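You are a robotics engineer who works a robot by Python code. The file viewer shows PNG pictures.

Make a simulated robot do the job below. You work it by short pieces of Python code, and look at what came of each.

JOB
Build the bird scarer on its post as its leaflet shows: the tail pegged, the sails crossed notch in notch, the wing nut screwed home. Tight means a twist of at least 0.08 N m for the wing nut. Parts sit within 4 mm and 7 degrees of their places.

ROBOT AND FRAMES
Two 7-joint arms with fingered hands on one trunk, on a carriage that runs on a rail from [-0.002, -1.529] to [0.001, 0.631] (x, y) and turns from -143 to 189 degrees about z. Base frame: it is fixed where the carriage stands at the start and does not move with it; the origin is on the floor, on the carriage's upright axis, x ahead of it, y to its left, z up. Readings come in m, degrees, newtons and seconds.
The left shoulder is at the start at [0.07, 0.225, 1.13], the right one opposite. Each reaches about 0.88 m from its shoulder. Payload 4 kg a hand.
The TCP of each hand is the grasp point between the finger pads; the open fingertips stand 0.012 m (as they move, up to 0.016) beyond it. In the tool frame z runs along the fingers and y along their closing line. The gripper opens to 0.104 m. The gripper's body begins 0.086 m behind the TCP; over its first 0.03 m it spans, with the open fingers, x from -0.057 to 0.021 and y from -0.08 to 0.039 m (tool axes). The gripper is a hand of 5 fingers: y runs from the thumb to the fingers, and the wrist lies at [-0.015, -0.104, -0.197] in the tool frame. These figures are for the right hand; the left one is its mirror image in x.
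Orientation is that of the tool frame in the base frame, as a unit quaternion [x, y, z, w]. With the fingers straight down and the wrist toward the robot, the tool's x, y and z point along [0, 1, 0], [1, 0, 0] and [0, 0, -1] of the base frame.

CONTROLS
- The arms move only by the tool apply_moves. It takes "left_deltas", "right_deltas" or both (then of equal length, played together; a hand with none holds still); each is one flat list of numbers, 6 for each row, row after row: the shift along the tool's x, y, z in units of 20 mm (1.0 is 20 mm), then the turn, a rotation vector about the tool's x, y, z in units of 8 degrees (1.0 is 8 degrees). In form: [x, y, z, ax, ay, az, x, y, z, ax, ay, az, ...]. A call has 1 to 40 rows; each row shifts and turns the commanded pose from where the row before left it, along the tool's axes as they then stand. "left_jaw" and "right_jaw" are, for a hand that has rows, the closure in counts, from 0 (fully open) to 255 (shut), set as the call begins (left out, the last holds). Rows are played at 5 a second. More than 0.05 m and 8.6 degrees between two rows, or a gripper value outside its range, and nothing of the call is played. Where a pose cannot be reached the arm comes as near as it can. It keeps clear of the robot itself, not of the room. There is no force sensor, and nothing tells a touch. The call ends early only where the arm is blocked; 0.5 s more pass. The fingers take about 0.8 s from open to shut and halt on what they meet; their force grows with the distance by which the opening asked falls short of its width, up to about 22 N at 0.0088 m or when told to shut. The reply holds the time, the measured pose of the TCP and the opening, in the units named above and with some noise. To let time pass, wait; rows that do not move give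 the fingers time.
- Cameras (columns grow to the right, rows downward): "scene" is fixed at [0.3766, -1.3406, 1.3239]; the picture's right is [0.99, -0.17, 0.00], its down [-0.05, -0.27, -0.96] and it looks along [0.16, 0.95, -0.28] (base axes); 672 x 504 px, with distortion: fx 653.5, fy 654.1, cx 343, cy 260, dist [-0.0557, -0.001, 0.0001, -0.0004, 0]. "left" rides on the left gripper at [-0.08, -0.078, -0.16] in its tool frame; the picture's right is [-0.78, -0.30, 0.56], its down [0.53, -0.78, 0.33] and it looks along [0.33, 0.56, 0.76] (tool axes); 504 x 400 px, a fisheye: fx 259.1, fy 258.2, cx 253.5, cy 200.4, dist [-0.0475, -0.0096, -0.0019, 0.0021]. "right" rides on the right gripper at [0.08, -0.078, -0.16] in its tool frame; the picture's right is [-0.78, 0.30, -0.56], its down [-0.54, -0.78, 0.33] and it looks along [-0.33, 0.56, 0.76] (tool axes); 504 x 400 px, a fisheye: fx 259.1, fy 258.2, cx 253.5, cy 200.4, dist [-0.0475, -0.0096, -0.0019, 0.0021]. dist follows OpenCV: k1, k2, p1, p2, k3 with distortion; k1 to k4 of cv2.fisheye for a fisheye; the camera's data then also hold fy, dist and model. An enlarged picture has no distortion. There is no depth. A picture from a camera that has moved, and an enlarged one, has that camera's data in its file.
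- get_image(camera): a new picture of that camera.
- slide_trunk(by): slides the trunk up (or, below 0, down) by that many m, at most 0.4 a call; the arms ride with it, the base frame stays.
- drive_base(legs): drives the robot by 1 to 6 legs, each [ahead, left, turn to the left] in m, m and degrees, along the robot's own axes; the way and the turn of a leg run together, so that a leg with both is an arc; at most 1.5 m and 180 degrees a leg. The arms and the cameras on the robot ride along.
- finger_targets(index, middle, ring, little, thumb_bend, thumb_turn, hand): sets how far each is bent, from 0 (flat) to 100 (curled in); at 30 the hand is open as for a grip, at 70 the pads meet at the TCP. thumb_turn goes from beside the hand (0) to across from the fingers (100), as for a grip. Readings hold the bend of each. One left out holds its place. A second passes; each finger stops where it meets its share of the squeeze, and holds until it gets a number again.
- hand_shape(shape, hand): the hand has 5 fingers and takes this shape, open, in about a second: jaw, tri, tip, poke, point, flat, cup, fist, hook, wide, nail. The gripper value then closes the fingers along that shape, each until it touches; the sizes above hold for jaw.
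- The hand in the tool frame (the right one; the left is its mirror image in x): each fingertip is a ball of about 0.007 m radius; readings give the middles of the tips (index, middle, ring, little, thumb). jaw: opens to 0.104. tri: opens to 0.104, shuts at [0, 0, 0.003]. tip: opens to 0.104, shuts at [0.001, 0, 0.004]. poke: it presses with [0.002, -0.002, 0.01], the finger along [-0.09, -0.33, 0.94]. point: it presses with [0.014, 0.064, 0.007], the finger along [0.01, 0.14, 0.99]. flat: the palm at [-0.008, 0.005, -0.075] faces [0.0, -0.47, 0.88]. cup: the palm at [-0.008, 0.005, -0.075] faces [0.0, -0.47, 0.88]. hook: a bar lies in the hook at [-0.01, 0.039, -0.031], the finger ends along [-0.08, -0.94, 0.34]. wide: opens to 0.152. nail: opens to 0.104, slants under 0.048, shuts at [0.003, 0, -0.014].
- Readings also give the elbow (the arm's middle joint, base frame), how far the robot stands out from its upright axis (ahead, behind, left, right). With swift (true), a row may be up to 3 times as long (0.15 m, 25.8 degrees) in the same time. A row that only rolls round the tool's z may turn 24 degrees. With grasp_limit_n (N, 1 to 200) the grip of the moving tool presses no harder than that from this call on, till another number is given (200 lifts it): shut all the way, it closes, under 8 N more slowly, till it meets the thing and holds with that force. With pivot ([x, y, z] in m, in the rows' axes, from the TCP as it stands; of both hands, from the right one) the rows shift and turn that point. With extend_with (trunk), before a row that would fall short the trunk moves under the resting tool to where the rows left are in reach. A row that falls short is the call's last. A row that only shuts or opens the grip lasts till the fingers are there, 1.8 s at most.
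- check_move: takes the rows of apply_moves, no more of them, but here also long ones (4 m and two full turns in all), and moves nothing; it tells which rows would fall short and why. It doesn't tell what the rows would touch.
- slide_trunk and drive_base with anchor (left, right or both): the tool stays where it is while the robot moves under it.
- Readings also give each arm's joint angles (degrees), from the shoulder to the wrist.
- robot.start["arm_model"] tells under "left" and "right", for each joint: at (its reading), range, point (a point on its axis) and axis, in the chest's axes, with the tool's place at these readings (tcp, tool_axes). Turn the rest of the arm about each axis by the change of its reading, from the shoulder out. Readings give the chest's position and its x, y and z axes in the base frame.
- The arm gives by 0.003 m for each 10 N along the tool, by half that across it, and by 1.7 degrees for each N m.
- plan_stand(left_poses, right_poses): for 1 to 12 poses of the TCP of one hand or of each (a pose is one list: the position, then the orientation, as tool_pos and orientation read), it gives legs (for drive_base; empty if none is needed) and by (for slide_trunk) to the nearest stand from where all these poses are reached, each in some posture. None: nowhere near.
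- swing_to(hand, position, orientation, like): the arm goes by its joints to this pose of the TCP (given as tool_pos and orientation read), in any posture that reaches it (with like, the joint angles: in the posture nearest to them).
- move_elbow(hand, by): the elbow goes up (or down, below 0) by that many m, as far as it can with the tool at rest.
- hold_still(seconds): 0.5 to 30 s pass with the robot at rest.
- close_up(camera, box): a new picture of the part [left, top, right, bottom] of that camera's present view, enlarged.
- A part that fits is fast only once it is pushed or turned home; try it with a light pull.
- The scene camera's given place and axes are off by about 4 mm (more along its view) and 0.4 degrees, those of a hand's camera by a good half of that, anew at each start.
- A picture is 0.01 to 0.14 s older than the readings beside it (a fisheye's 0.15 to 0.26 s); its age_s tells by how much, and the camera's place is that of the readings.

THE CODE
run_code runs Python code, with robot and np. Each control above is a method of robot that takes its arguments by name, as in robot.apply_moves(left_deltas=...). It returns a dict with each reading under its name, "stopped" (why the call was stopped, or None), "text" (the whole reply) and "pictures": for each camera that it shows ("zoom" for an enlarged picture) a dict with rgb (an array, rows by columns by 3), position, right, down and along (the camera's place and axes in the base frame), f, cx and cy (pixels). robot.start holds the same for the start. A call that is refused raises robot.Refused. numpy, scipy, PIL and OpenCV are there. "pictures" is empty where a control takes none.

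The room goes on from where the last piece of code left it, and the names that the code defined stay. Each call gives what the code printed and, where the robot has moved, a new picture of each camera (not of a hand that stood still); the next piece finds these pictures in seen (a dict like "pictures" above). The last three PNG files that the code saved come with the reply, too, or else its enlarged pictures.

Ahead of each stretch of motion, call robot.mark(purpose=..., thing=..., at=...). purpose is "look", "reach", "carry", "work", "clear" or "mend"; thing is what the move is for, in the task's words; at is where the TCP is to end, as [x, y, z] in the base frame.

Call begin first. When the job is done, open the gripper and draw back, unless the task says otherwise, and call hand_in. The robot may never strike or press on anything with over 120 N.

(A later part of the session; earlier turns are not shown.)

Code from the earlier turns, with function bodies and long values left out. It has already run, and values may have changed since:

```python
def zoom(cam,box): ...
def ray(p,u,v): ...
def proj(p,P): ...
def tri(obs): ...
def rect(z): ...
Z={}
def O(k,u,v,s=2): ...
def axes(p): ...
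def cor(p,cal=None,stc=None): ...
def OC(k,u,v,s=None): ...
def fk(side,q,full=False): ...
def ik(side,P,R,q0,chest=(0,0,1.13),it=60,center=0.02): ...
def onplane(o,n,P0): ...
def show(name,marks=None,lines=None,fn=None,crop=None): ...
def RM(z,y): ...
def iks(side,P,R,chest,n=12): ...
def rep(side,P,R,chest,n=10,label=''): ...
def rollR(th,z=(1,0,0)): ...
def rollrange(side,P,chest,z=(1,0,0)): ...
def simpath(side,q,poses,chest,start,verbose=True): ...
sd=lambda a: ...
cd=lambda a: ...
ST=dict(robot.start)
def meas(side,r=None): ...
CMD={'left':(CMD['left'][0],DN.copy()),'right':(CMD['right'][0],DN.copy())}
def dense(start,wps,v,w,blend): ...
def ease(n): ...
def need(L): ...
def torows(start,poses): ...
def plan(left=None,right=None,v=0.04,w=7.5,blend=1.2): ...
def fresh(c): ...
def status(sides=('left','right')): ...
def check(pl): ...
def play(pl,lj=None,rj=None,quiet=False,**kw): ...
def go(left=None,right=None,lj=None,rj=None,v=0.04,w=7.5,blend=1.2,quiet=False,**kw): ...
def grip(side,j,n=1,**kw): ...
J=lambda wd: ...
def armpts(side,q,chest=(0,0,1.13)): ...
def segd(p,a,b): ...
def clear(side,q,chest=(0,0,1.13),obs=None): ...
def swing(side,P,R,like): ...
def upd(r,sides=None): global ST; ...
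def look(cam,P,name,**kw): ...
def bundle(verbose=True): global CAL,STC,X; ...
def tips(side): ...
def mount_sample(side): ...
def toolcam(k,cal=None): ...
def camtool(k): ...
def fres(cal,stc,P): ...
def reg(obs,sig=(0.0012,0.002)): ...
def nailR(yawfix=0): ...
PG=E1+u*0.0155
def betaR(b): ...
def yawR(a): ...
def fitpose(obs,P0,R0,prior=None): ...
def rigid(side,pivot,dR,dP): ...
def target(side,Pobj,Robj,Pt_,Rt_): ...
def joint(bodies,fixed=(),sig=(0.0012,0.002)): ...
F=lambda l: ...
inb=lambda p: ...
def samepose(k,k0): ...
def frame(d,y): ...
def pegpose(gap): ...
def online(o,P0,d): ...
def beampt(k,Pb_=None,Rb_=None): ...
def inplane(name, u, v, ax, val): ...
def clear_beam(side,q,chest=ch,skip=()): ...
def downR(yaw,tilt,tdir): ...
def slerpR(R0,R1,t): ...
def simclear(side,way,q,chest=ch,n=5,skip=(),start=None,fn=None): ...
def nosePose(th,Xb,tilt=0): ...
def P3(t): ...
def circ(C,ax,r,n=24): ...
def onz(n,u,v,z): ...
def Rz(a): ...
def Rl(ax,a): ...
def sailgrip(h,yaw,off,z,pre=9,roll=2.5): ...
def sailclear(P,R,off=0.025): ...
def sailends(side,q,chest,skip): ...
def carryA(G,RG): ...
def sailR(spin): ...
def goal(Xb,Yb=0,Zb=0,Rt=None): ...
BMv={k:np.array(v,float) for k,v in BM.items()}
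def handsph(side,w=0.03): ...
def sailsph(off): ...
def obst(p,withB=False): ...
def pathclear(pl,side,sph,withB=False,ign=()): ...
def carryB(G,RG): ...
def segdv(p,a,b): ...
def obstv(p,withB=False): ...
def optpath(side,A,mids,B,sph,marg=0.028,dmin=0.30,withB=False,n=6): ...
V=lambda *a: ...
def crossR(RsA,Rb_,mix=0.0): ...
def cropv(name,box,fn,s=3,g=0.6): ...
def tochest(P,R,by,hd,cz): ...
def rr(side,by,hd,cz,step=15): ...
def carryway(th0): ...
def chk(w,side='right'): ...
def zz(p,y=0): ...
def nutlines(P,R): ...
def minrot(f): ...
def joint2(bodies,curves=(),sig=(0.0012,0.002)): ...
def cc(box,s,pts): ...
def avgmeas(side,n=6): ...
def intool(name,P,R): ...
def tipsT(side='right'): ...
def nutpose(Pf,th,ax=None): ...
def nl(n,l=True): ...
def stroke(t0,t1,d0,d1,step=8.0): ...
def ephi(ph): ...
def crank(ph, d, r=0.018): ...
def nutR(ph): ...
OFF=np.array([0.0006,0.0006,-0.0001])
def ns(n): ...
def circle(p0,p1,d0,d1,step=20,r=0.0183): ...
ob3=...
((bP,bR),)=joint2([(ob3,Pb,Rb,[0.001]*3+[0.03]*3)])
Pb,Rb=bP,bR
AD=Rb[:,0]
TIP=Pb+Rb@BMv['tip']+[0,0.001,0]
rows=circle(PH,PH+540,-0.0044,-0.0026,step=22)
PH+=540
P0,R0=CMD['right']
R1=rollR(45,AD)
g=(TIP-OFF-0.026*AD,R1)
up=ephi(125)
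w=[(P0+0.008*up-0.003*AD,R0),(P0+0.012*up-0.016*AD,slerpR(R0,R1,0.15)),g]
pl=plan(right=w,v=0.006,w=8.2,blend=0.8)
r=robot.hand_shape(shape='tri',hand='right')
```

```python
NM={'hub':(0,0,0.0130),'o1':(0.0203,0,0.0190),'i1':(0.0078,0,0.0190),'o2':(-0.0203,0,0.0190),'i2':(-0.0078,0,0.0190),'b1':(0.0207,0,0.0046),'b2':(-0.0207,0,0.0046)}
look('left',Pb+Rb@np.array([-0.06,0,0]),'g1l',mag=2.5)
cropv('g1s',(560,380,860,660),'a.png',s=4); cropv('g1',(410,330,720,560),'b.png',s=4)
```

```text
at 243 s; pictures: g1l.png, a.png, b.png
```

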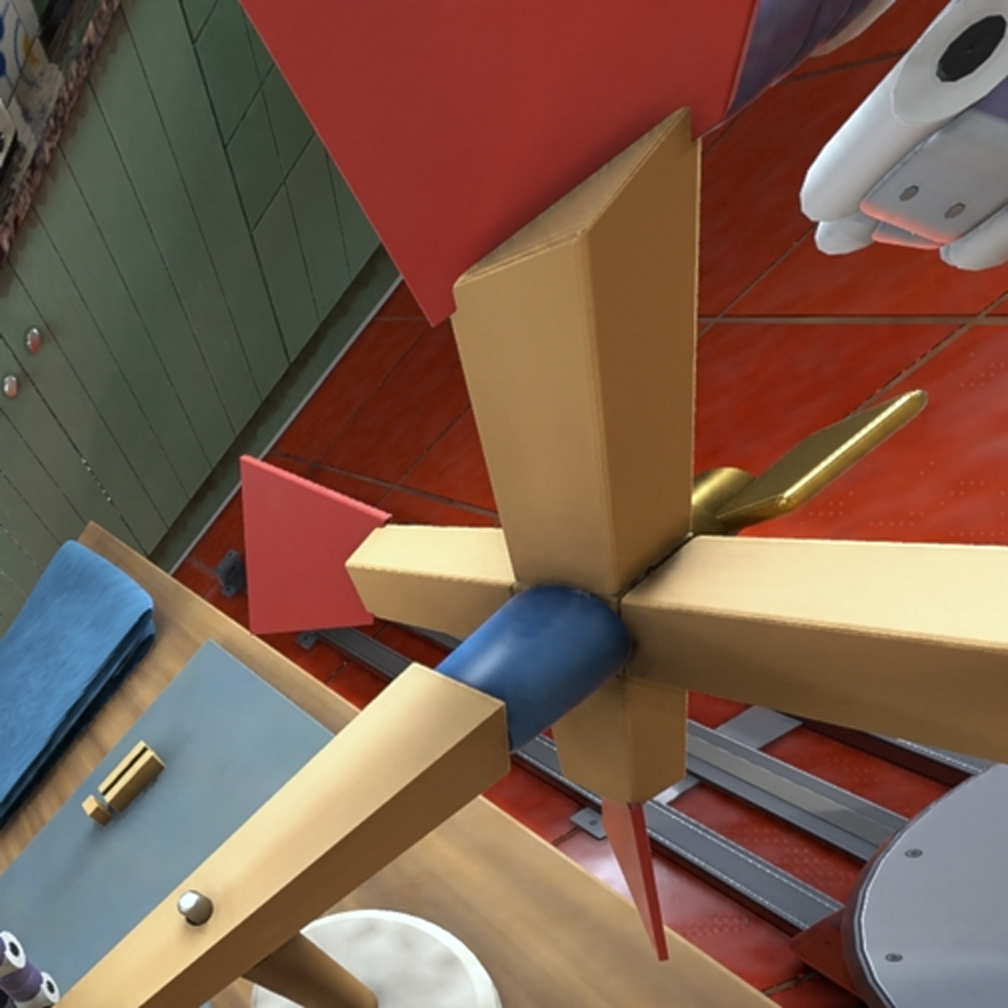

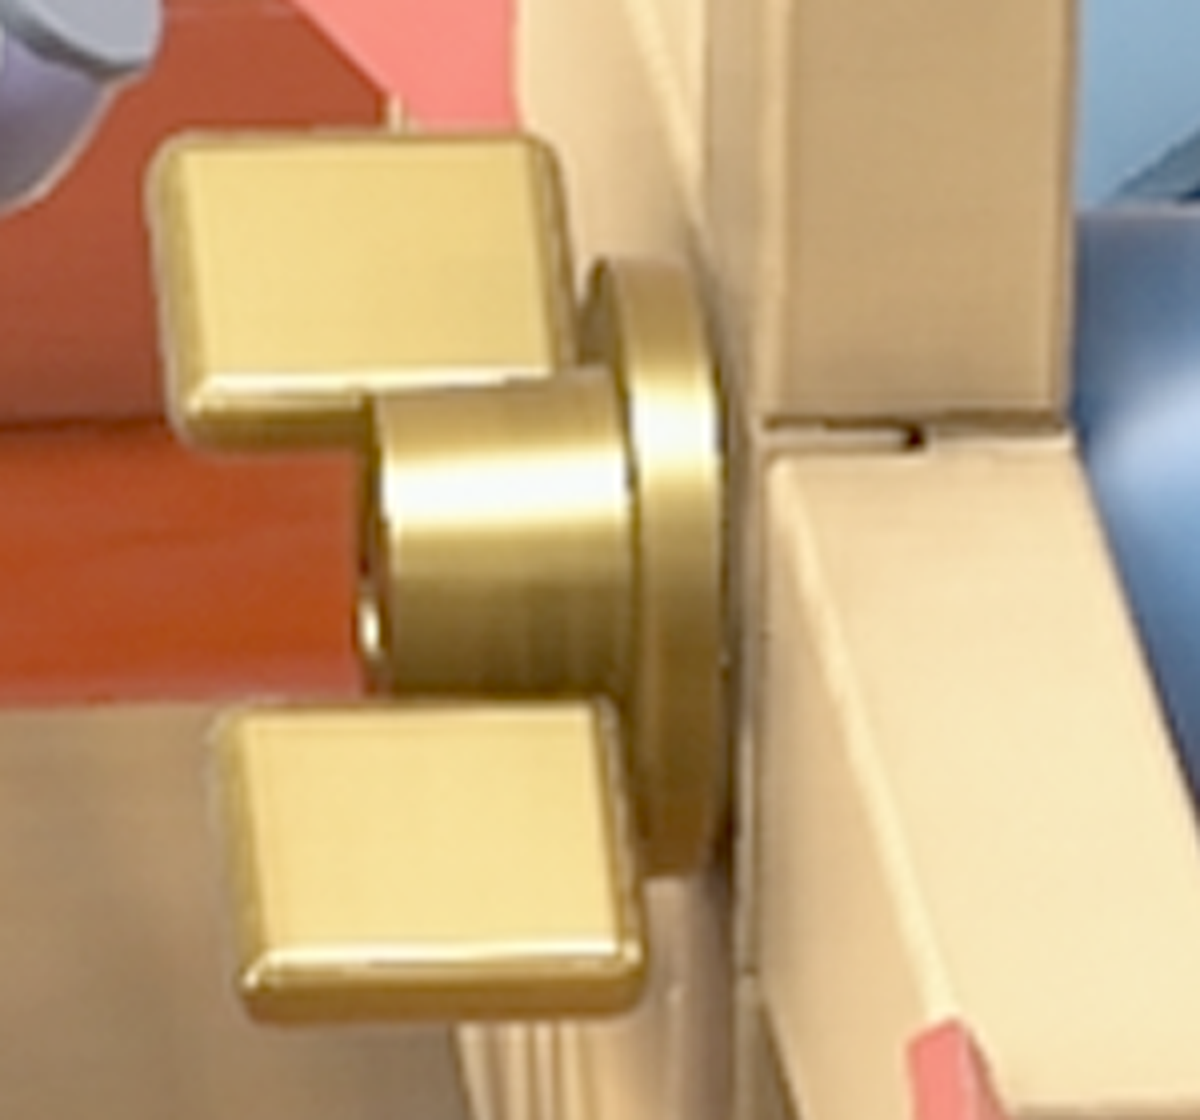

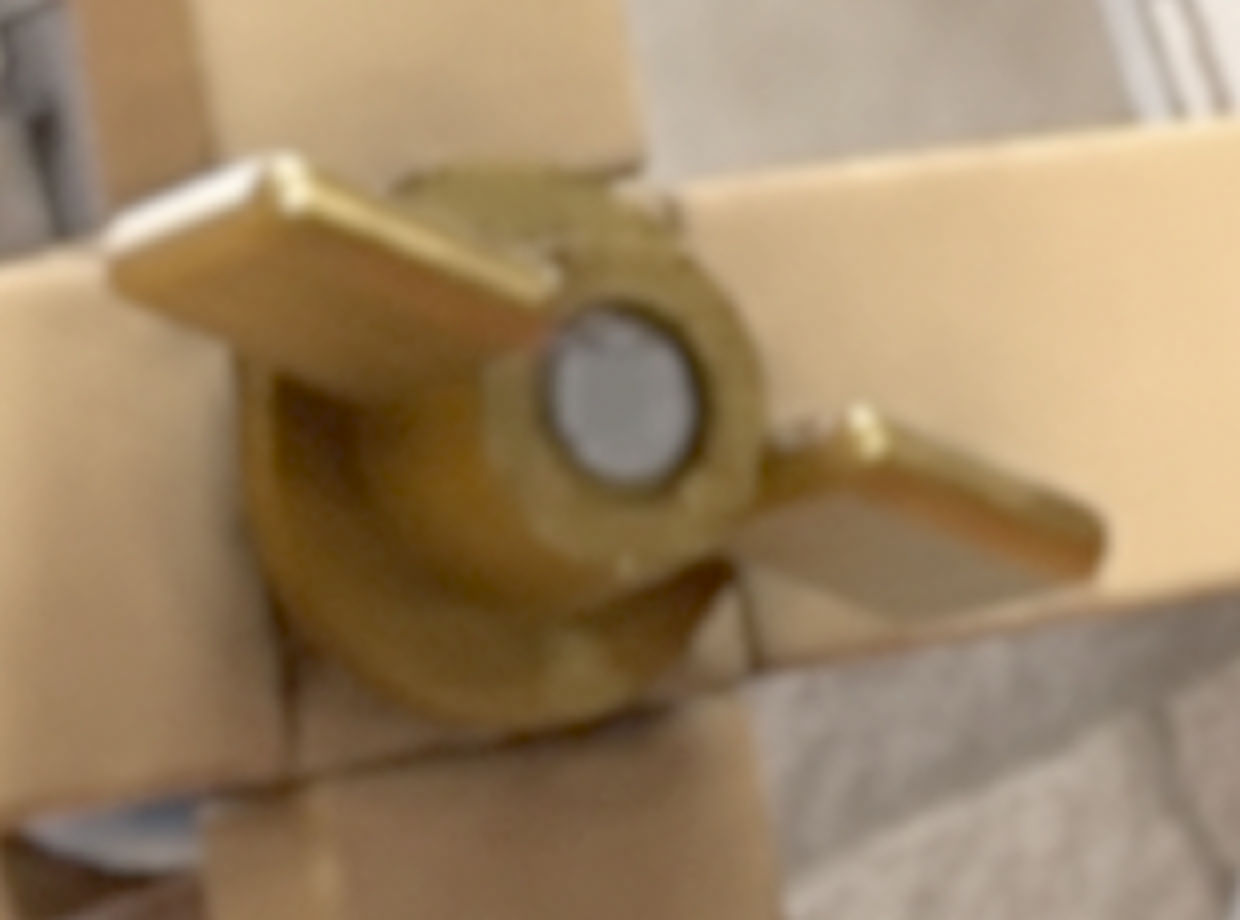

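```python
on=[('g1',480.7,375,NM['o1']),('g1',545,403.7,NM['i1']),('g1',440,395.5,NM['b1']),('g1',626.2,440,NM['i2']),('g1',682.5,467,NM['o2']),('g1',566.2,429.5,NM['hub']),
    ('g1s',653,521.2,NM['hub']),('g1s',733,521.7,(0,0,0)),('g1s',623.7,626.2,NM['o2']),('g1s',718,623,NM['b2']),('g1s',607.5,483.7,NM['i1'])]
ob=[('g1t',571,453,BMv['s0t']),('g1t',562,604,BMv['s0b']),('g1t',870,447,BMv['s1t']),('g1t',860,596,BMv['s1b']),('g1t',940,445,BMv['ent']),('g1t',931,594,BMv['enb']),('g1t',716,524,BMv['side']),
    ('g1s',976,438,BMv['nnt']),('g1s',975,628,BMv['nnb']),('g1s',952,405,BMv['nft']),('g1l',414,662,BMv['nnt']),('g1l',503,702,BMv['nft']),('g1l',508,769,BMv['nfb'])]
(kP,kR),(bP,bR)=joint2([(on,TIP+0.0115*AD,nutR(42),[0.004,0.004,0.004,1,0.01,0.01]),(ob,Pb,Rb,[0.001]*3+[0.03]*3)])
Pb,Rb=bP,bR; AD=Rb[:,0]; TIP=Pb+Rb@BMv['tip']
print('tip',TIP,'nut in beam',Rb.T@(kP-TIP),'phi',np.degrees(np.arctan2(kR[:,0]@Rb[:,2],kR[:,0]@Rb[:,1])))
Pc,Rc=CMD['right']
print('by camera',intool('g1',kP,kR)[0]+[-0.0015,-0.0005,0.0005],'by command',Rc.T@(kP-OFF-Pc))
T=tipsT(); show('g1s',lines=[circ(Pc+OFF+Rc@T[i],(0,0.97,-0.24),0.007,25) for i in (0,1,4)]+nutlines(kP,kR),crop=(380,200,880,800),fn='a.png')
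```

```text
res 0 g1s (733, 521.7) [ 3.  -2.2]
   res 0 g1s (718, 623) [1.  4.8]
pose [ 0.4359 -0.1786  1.0386] [-36.4  -82.96  44.4 ]
pose [ 0.5458 -0.1697  1.0346] [-0.49  1.67  3.7 ]
   left115 [-0.3  2.1 -0.2] [-0.03 -0.    0.02]
   right114 [ 0.  -0.2 -1.8] [ 0.02  0.   -0.03]
tip [ 0.4241 -0.1776  1.0382] nut in beam [ 0.0117 -0.0018  0.0008] phi 38.66432555881198
by camera [-0.0031  0.0022  0.0399] by command [-0.0026  0.0023  0.0377]
at 243 s; pictures: a.png
```

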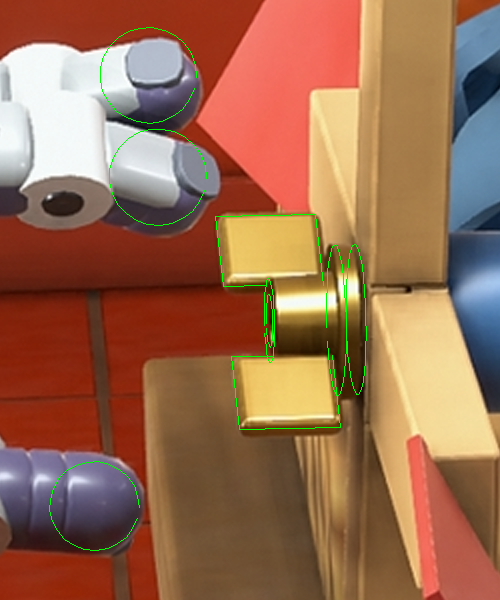

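```python
NC=kP+np.array([0,0.0003,0])
NUTL=np.array([-0.0015,0,0.0142]); NA=np.eye(3)
def np2(th,d=0): 
    R=rollR(th,AD); return (NC+d*AD-OFF-R@NUTL,R)
TH=50
g=np2(TH)
robot.mark(purpose="reach",thing="wing nut",at=g[0].tolist())
pl=plan(right=[np2(TH,-0.012),g],v=0.005,w=4,blend=0.6); print(len(pl['right']))
play(pl,rj=J(0.026))
print(tipsT())
def nl(n):
    look('right',NC-0.01*AD,n,mag=4); look('scene',NC-0.01*AD,n+'s',mag=6,sv=False); cropv(n+'s',(450,330,950,700),'a.png',s=3)
nl('g2')
```

```text
7
right P [ 0.4212 -0.1807  1.04  ] dP mm [ 0.1 -1.9 -0.3] dR [0. 0. 0.] w 0.0251 q [-14.  19. -42.  92.  67.  80.  -7.] elb [0.005, -0.3213, 1.1038]
t 245.3 chest [-0.0006, 0.0005, 1.4197] stopped None
[[ 0.0094  0.0201  0.0045]
 [-0.0089  0.0193  0.0041]
 [-0.0256 -0.0074 -0.0554]
 [-0.0366 -0.0075 -0.0626]
 [-0.0007 -0.0204  0.0029]]
at 245 s; pictures: scene, right, g2.png, a.png
```

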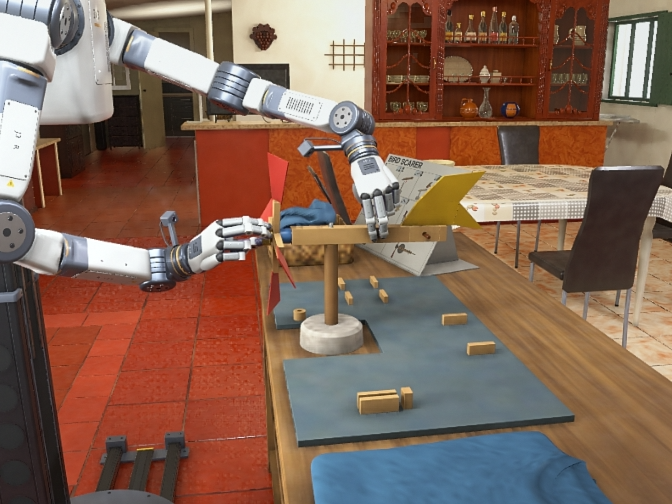

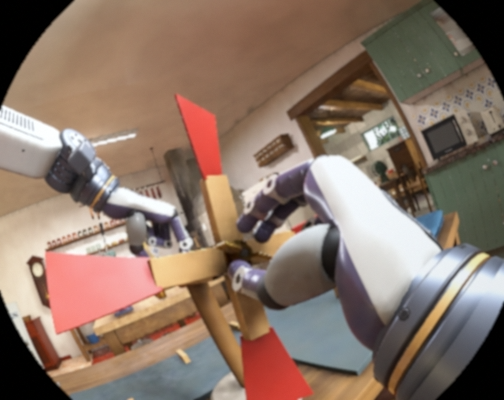

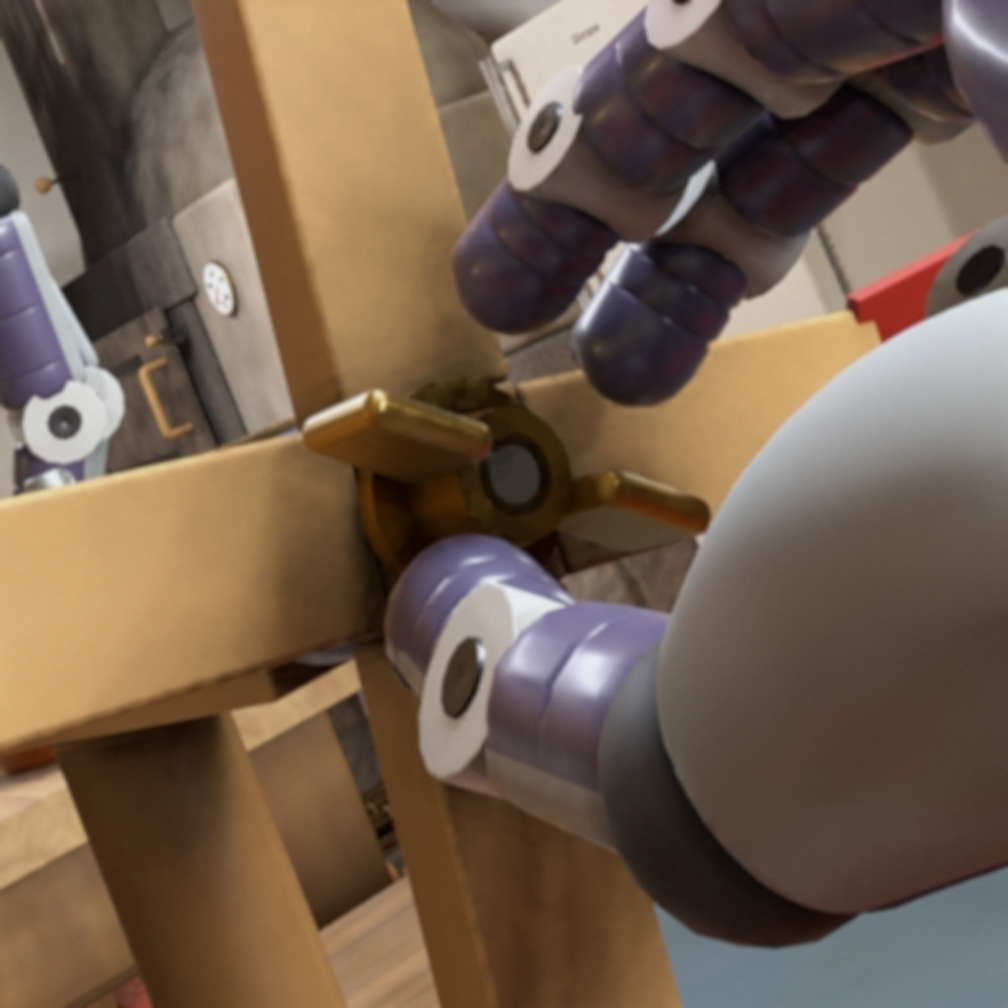

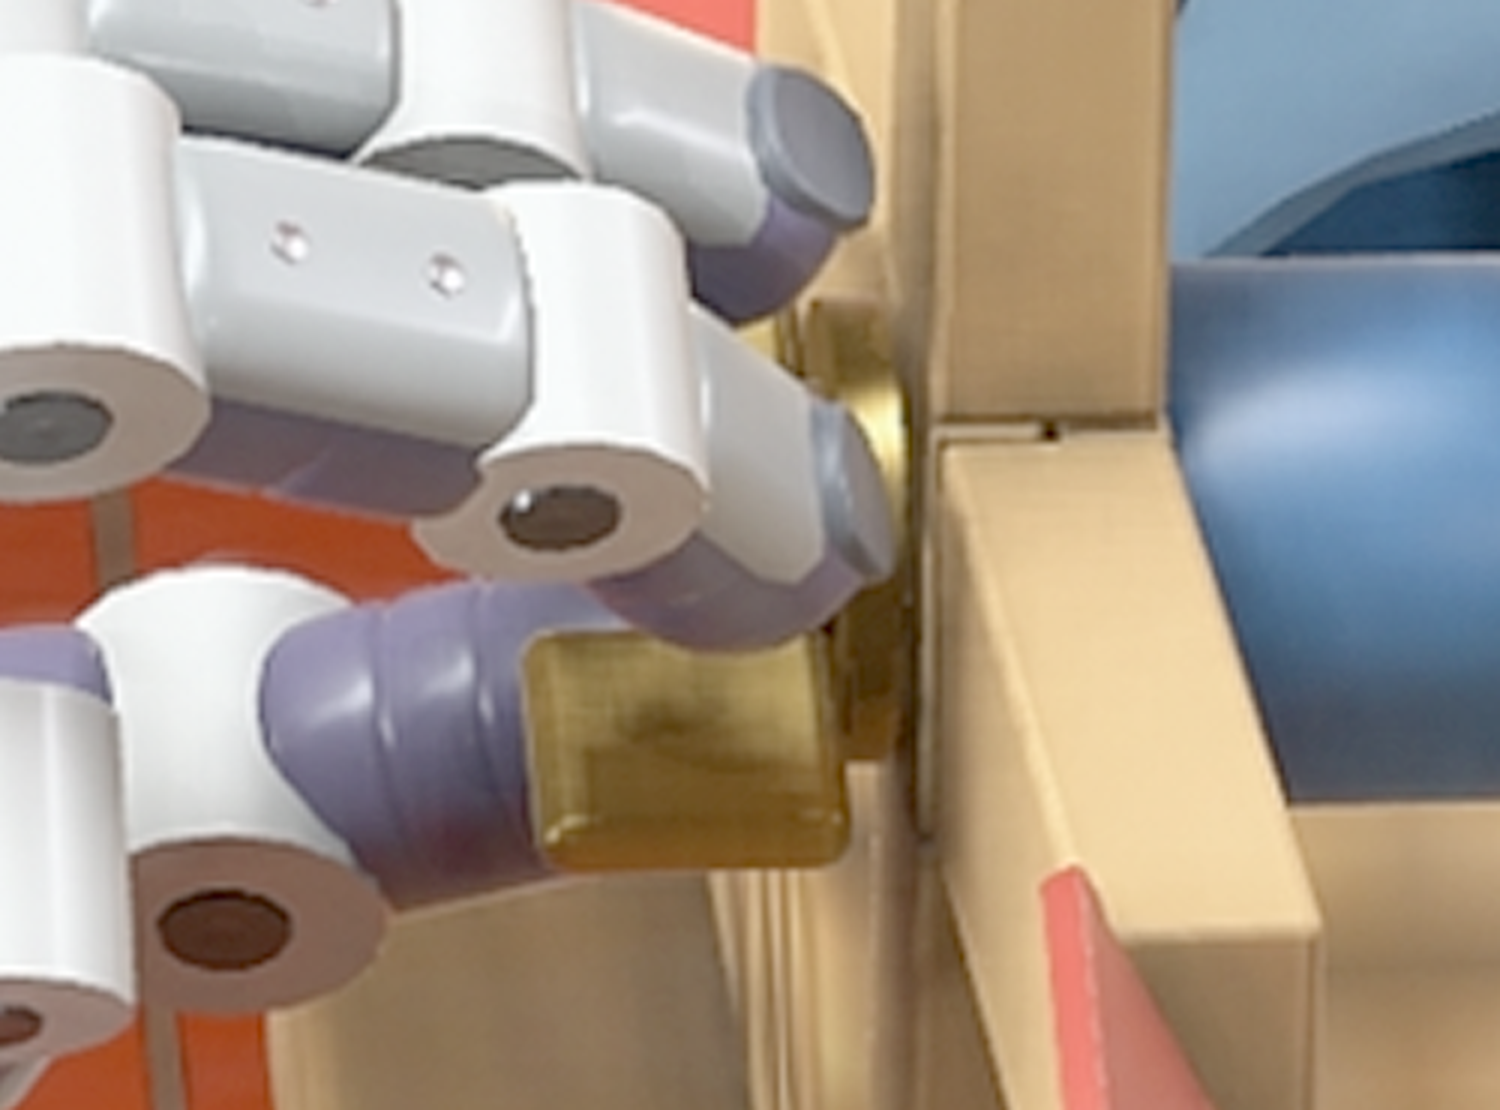

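```python
robot.mark(purpose="work",thing="wing nut",at=np2(TH+35)[0].tolist())
grip('right',255,grasp_limit_n=16)
print(tipsT()); look('right',NC-0.01*AD,'g3',mag=4)
rows=[np2(TH+35*s) for s in ease(7)]; TH+=35
play({'right':rows})
print(tipsT(),ST['right_bend']); nl('g4')
```

```text
right P [ 0.4209 -0.1805  1.0399] dP mm [-0.2 -1.7 -0.4] dR [ 0.2 -0.1 -0.1] w 0.0041 q [-14.  19. -42.  92.  67.  80.  -7.] elb [0.0067, -0.323, 1.0968]
t 247.6 chest [-0.0009, 0.0003, 1.4197] stopped None
[[ 0.0088  0.0063  0.0046]
 [-0.0083  0.0117  0.0058]
 [-0.0249 -0.0073 -0.064 ]
 [-0.0371 -0.0068 -0.0694]
 [ 0.0017 -0.0124  0.003 ]]
right P [ 0.4176 -0.1801  1.0416] dP mm [-3.6 -0.4  1. ] dR [ 0.  -0.2 -0. ] w 0.0054 q [-18.  14. -40. 103.  85.  76.   6.] elb [-0.0163, -0.2968, 1.0983]
t 249.4 chest [0.0005, -0.0004, 1.4198] stopped None
[[ 0.0068  0.0005  0.0024]
 [-0.0058  0.0107  0.0038]
 [-0.0249 -0.0051 -0.0655]
 [-0.0372 -0.0055 -0.07  ]
 [-0.0021 -0.0084  0.0005]] [72.0, 67.0, 100.0, 100.0, 66.0, 100.0]
at 249 s; pictures: scene, right, g3.png, g4.png, a.png
```

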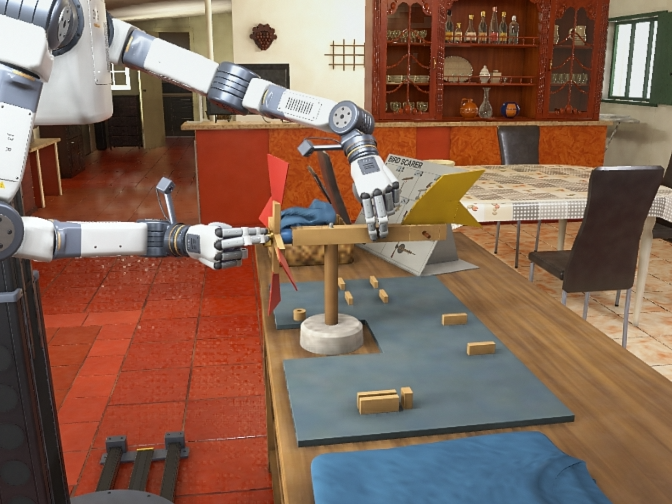

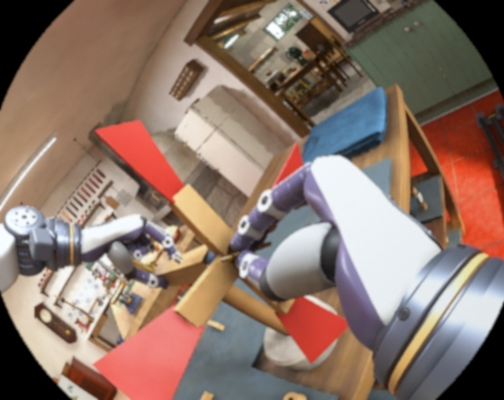

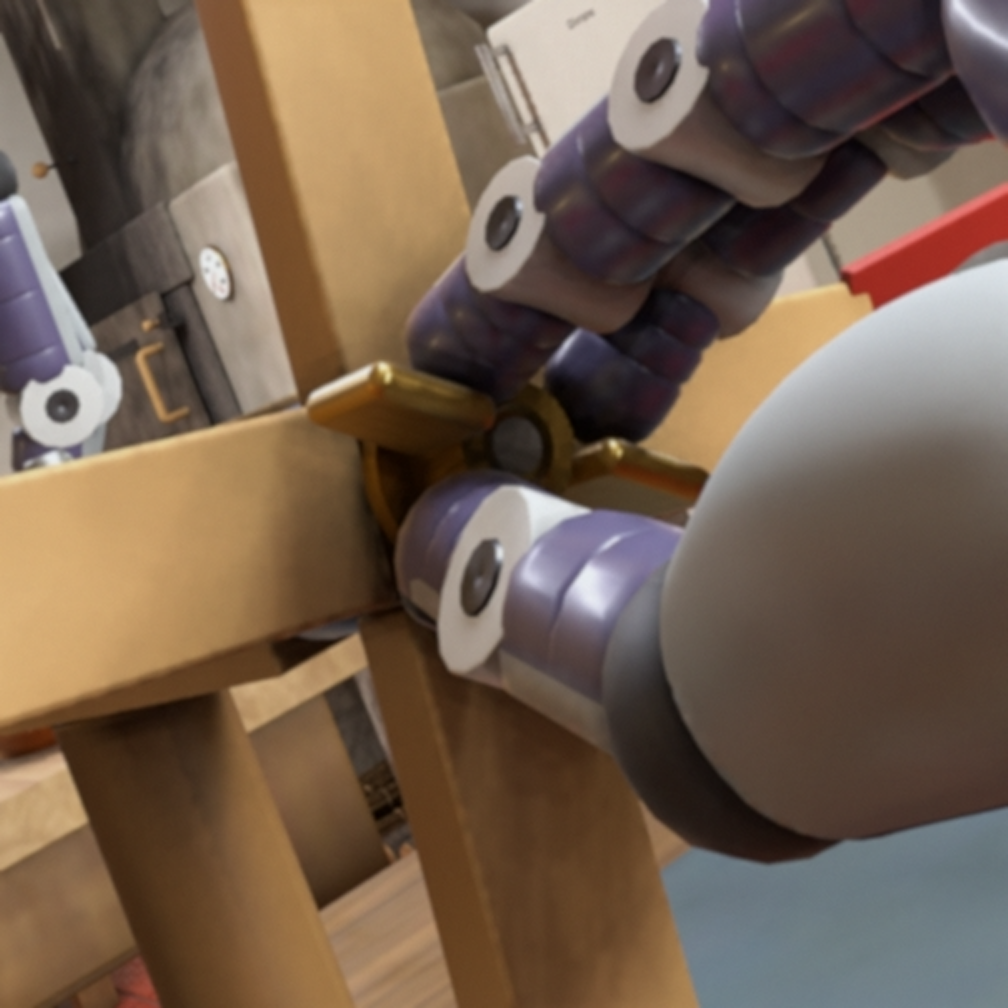

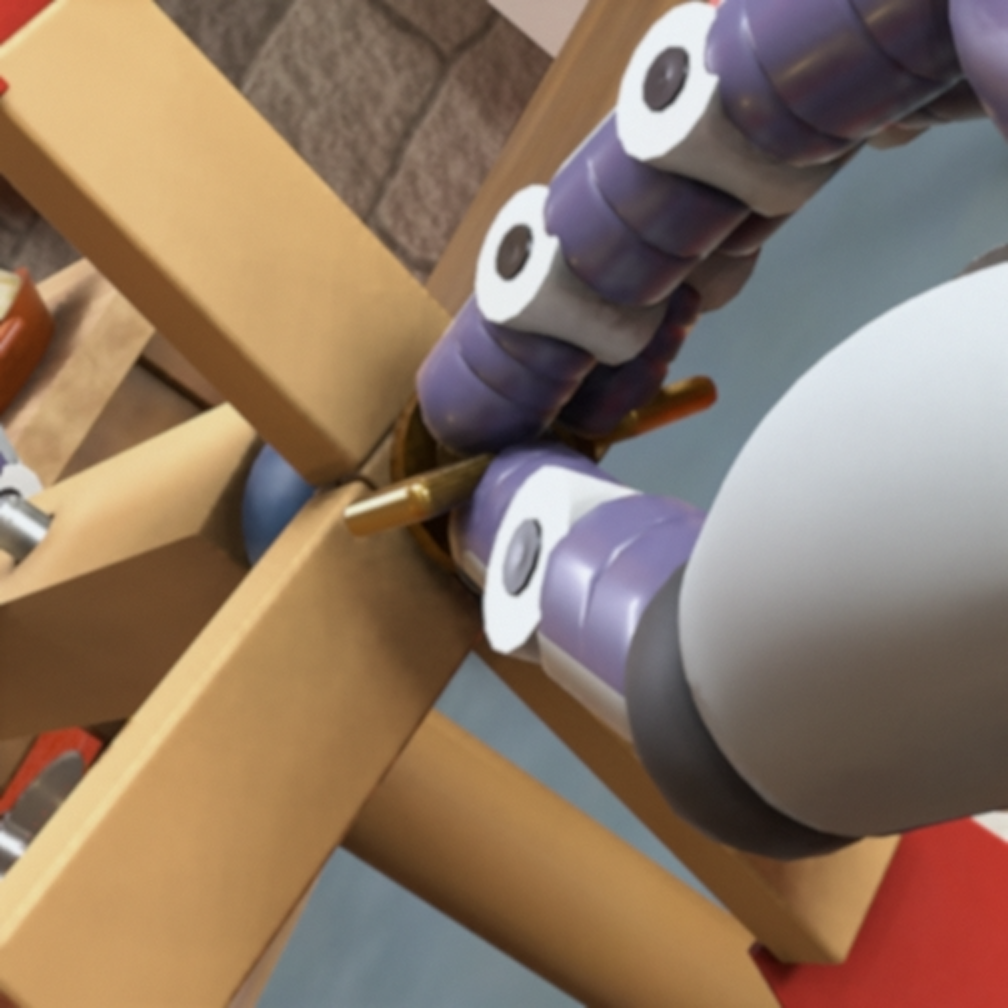

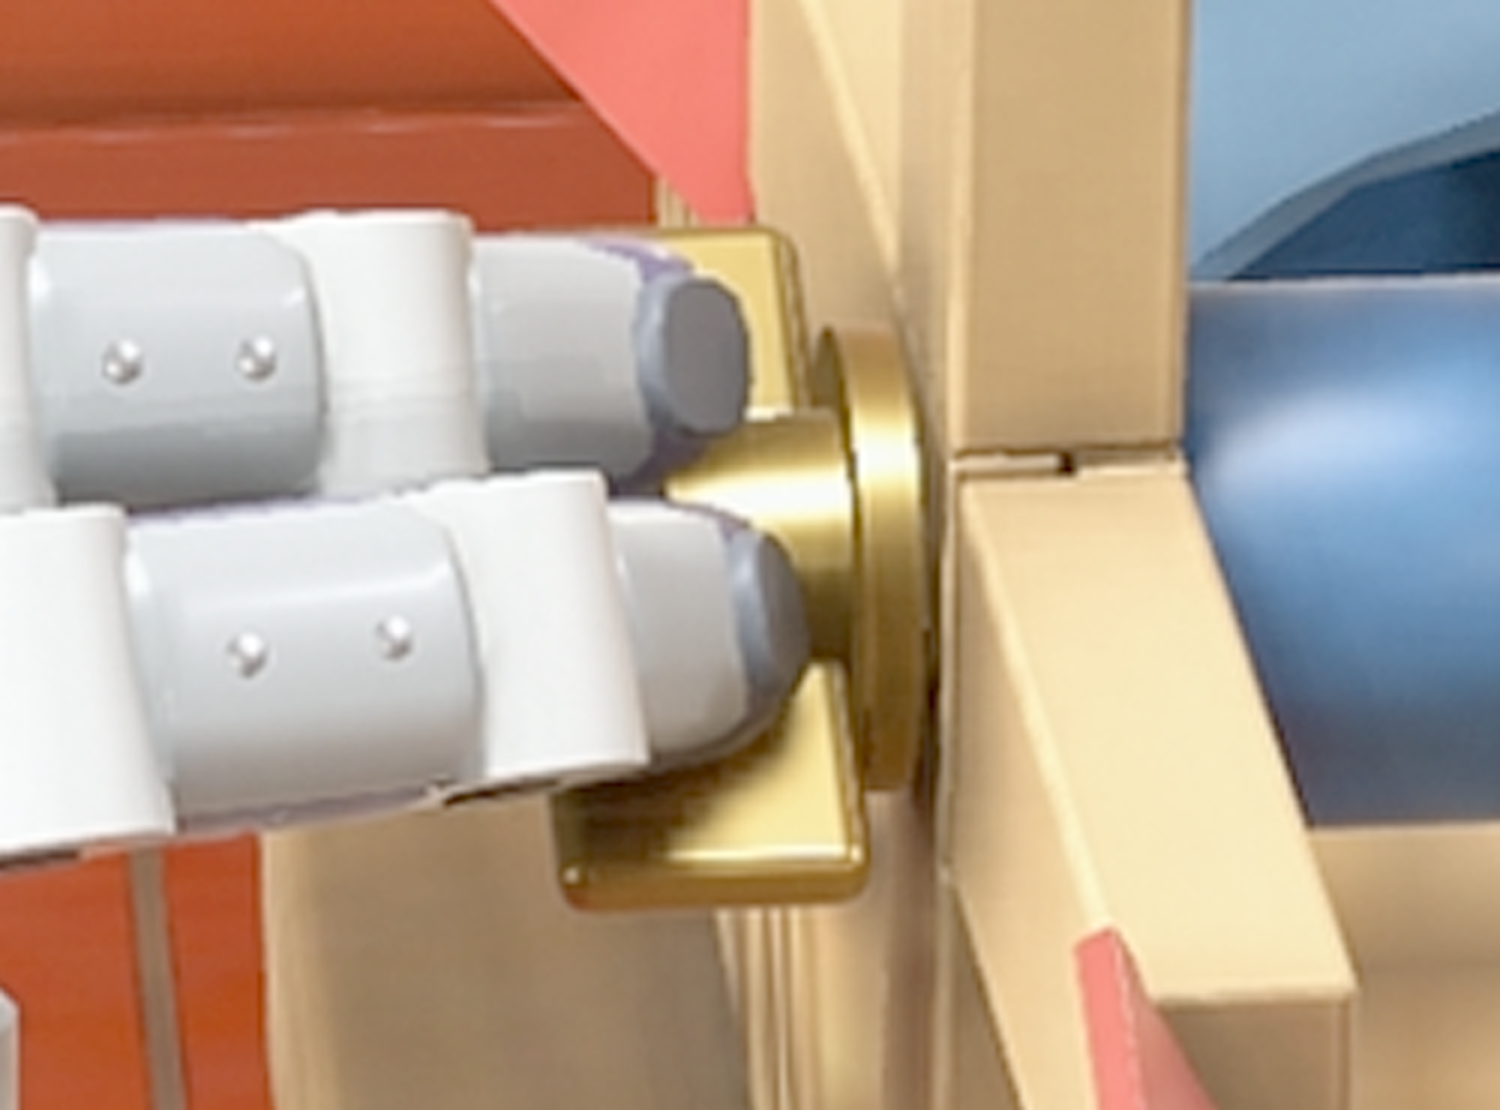

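```python
rows=[np2(TH+14*s,0.002*min(1,2*s)) for s in ease(5)]; TH+=14
robot.mark(purpose="work",thing="wing nut",at=rows[-1][0].tolist())
play({'right':rows},rj=255,grasp_limit_n=21)
print(tipsT(),ST['right_bend']); nl('g5')
look('left',Pb+Rb@np.array([-0.06,0,0]),'g5l',mag=2.5)
```

```text
right P [ 0.4171 -0.1806  1.0428] dP mm [-6.1 -0.7  2.2] dR [-0.7 -0.8 -0.5] w 0.0025 q [-19.  14. -38. 107.  93.  74.  11.] elb [-0.024, -0.2931, 1.0988]
t 250.9 chest [-0.003, -0.0, 1.4197] stopped None
[[ 0.007  -0.0036  0.    ]
 [-0.0088  0.0114  0.0041]
 [-0.0249 -0.0051 -0.0655]
 [-0.0372 -0.0055 -0.07  ]
 [-0.0063 -0.009   0.0012]] [73.0, 67.0, 100.0, 100.0, 67.0, 100.0]
at 251 s; pictures: scene, right, g5.png, a.png, g5l.png
```

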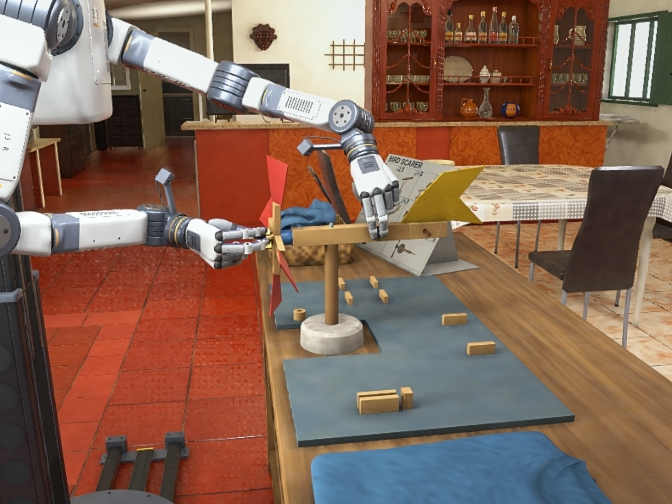

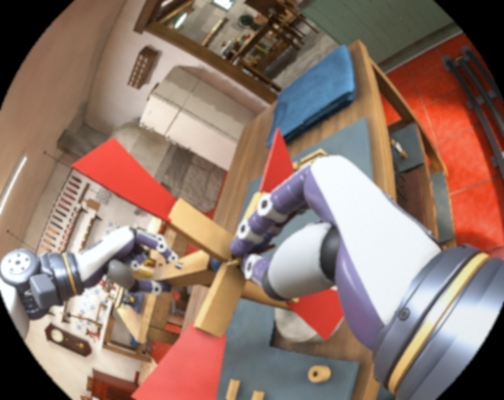

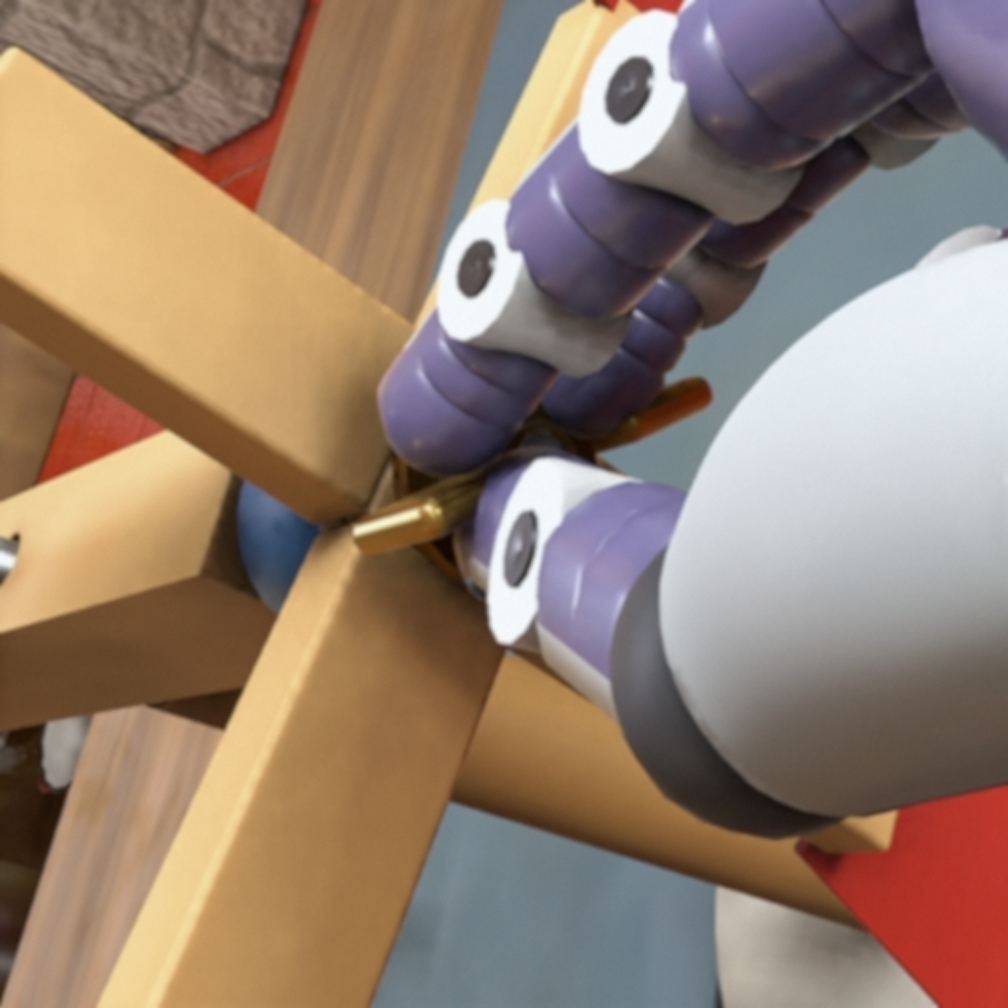

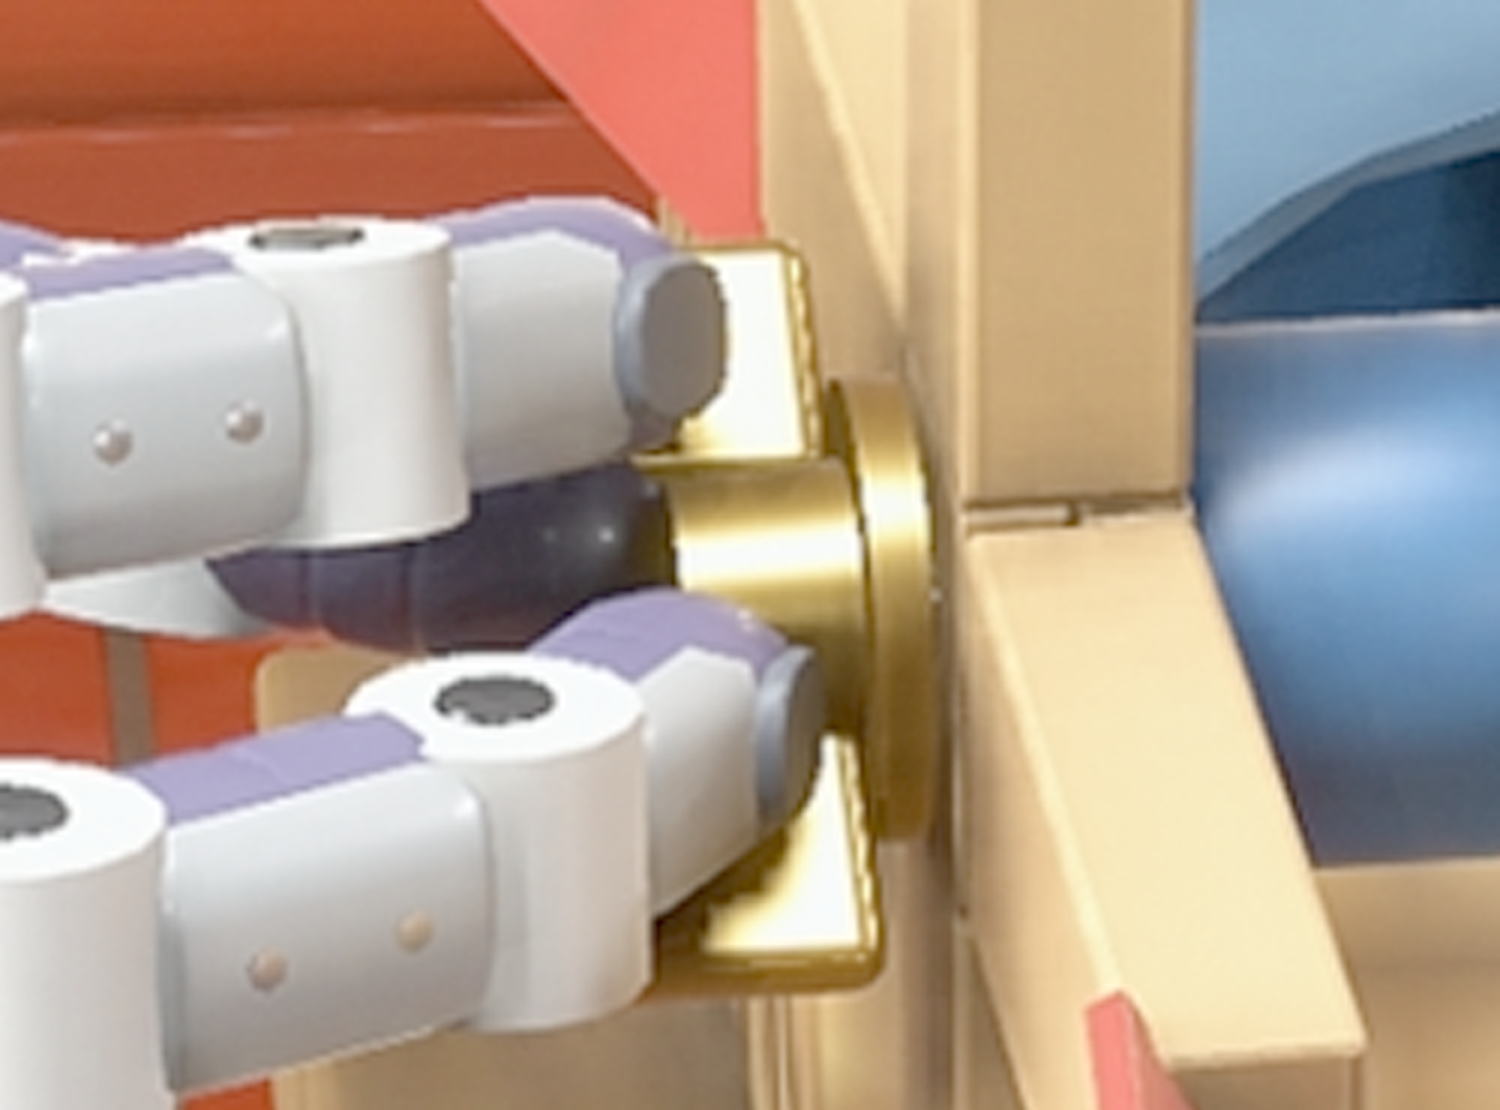

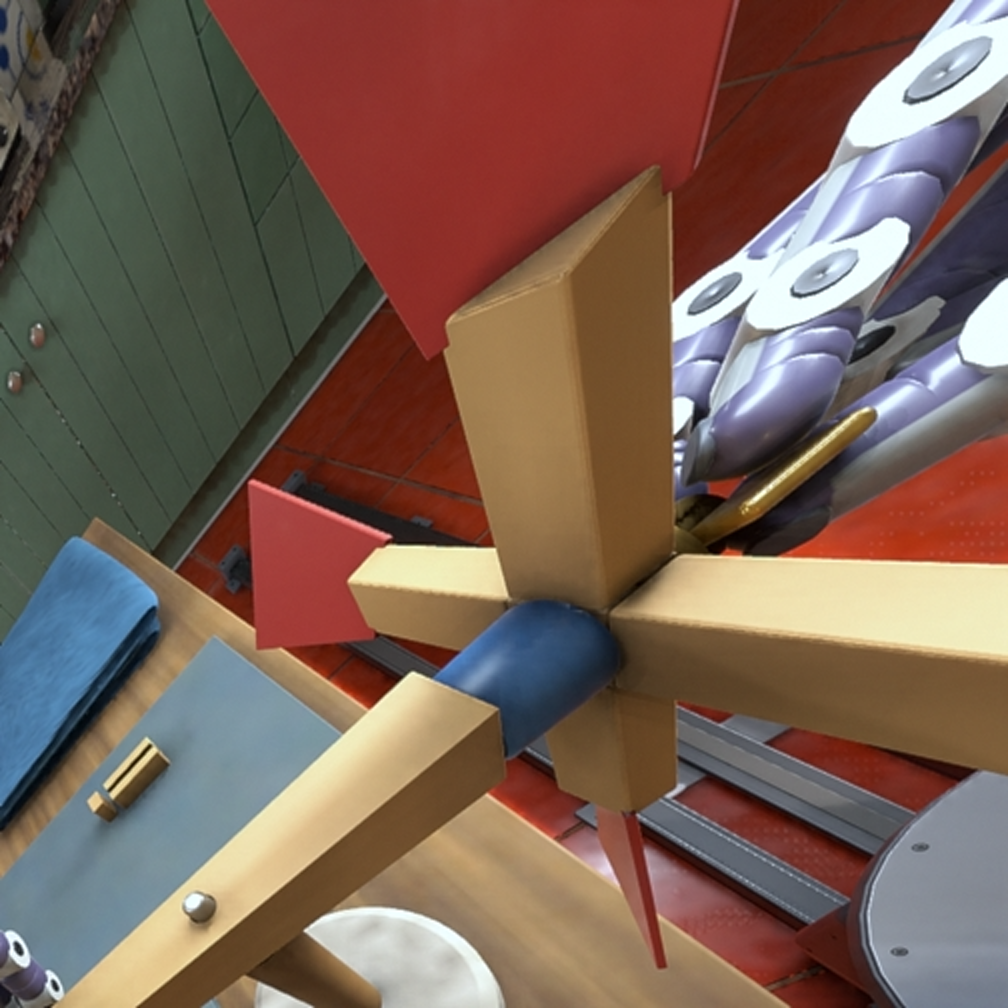

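```python
P0,R0=CMD['right']
g=(P0-0.04*AD,R0)
robot.mark(purpose="clear",thing="wing nut",at=g[0].tolist())
rows=[(P0-d*AD,R0) for d in (0.002,0.004,0.005,0.010,0.020,0.032,0.040)]
play({'right':rows},rj=J(0.045))
look('scene',TIP+0.004*AD,'h1s',mag=6); look('scene',(0.72,-0.165,1.03),'h1t',mag=5)
look('left',Pb+Rb@np.array([0.18,0.025,0]),'h1l',mag=5)
```

```text
right P [ 0.3821 -0.1829  1.0432] dP mm [-1.2 -0.4  1.5] dR [ 0.1 -0.1 -0.1] w 0.0453 q [-24.  16. -40. 111.  90.  75.  12.] elb [-0.0542, -0.3033, 1.1115]
t 252.8 chest [0.0003, 0.0016, 1.4214] stopped None
at 253 s; pictures: scene, right, left, h1s.png, h1t.png, h1l.png
```

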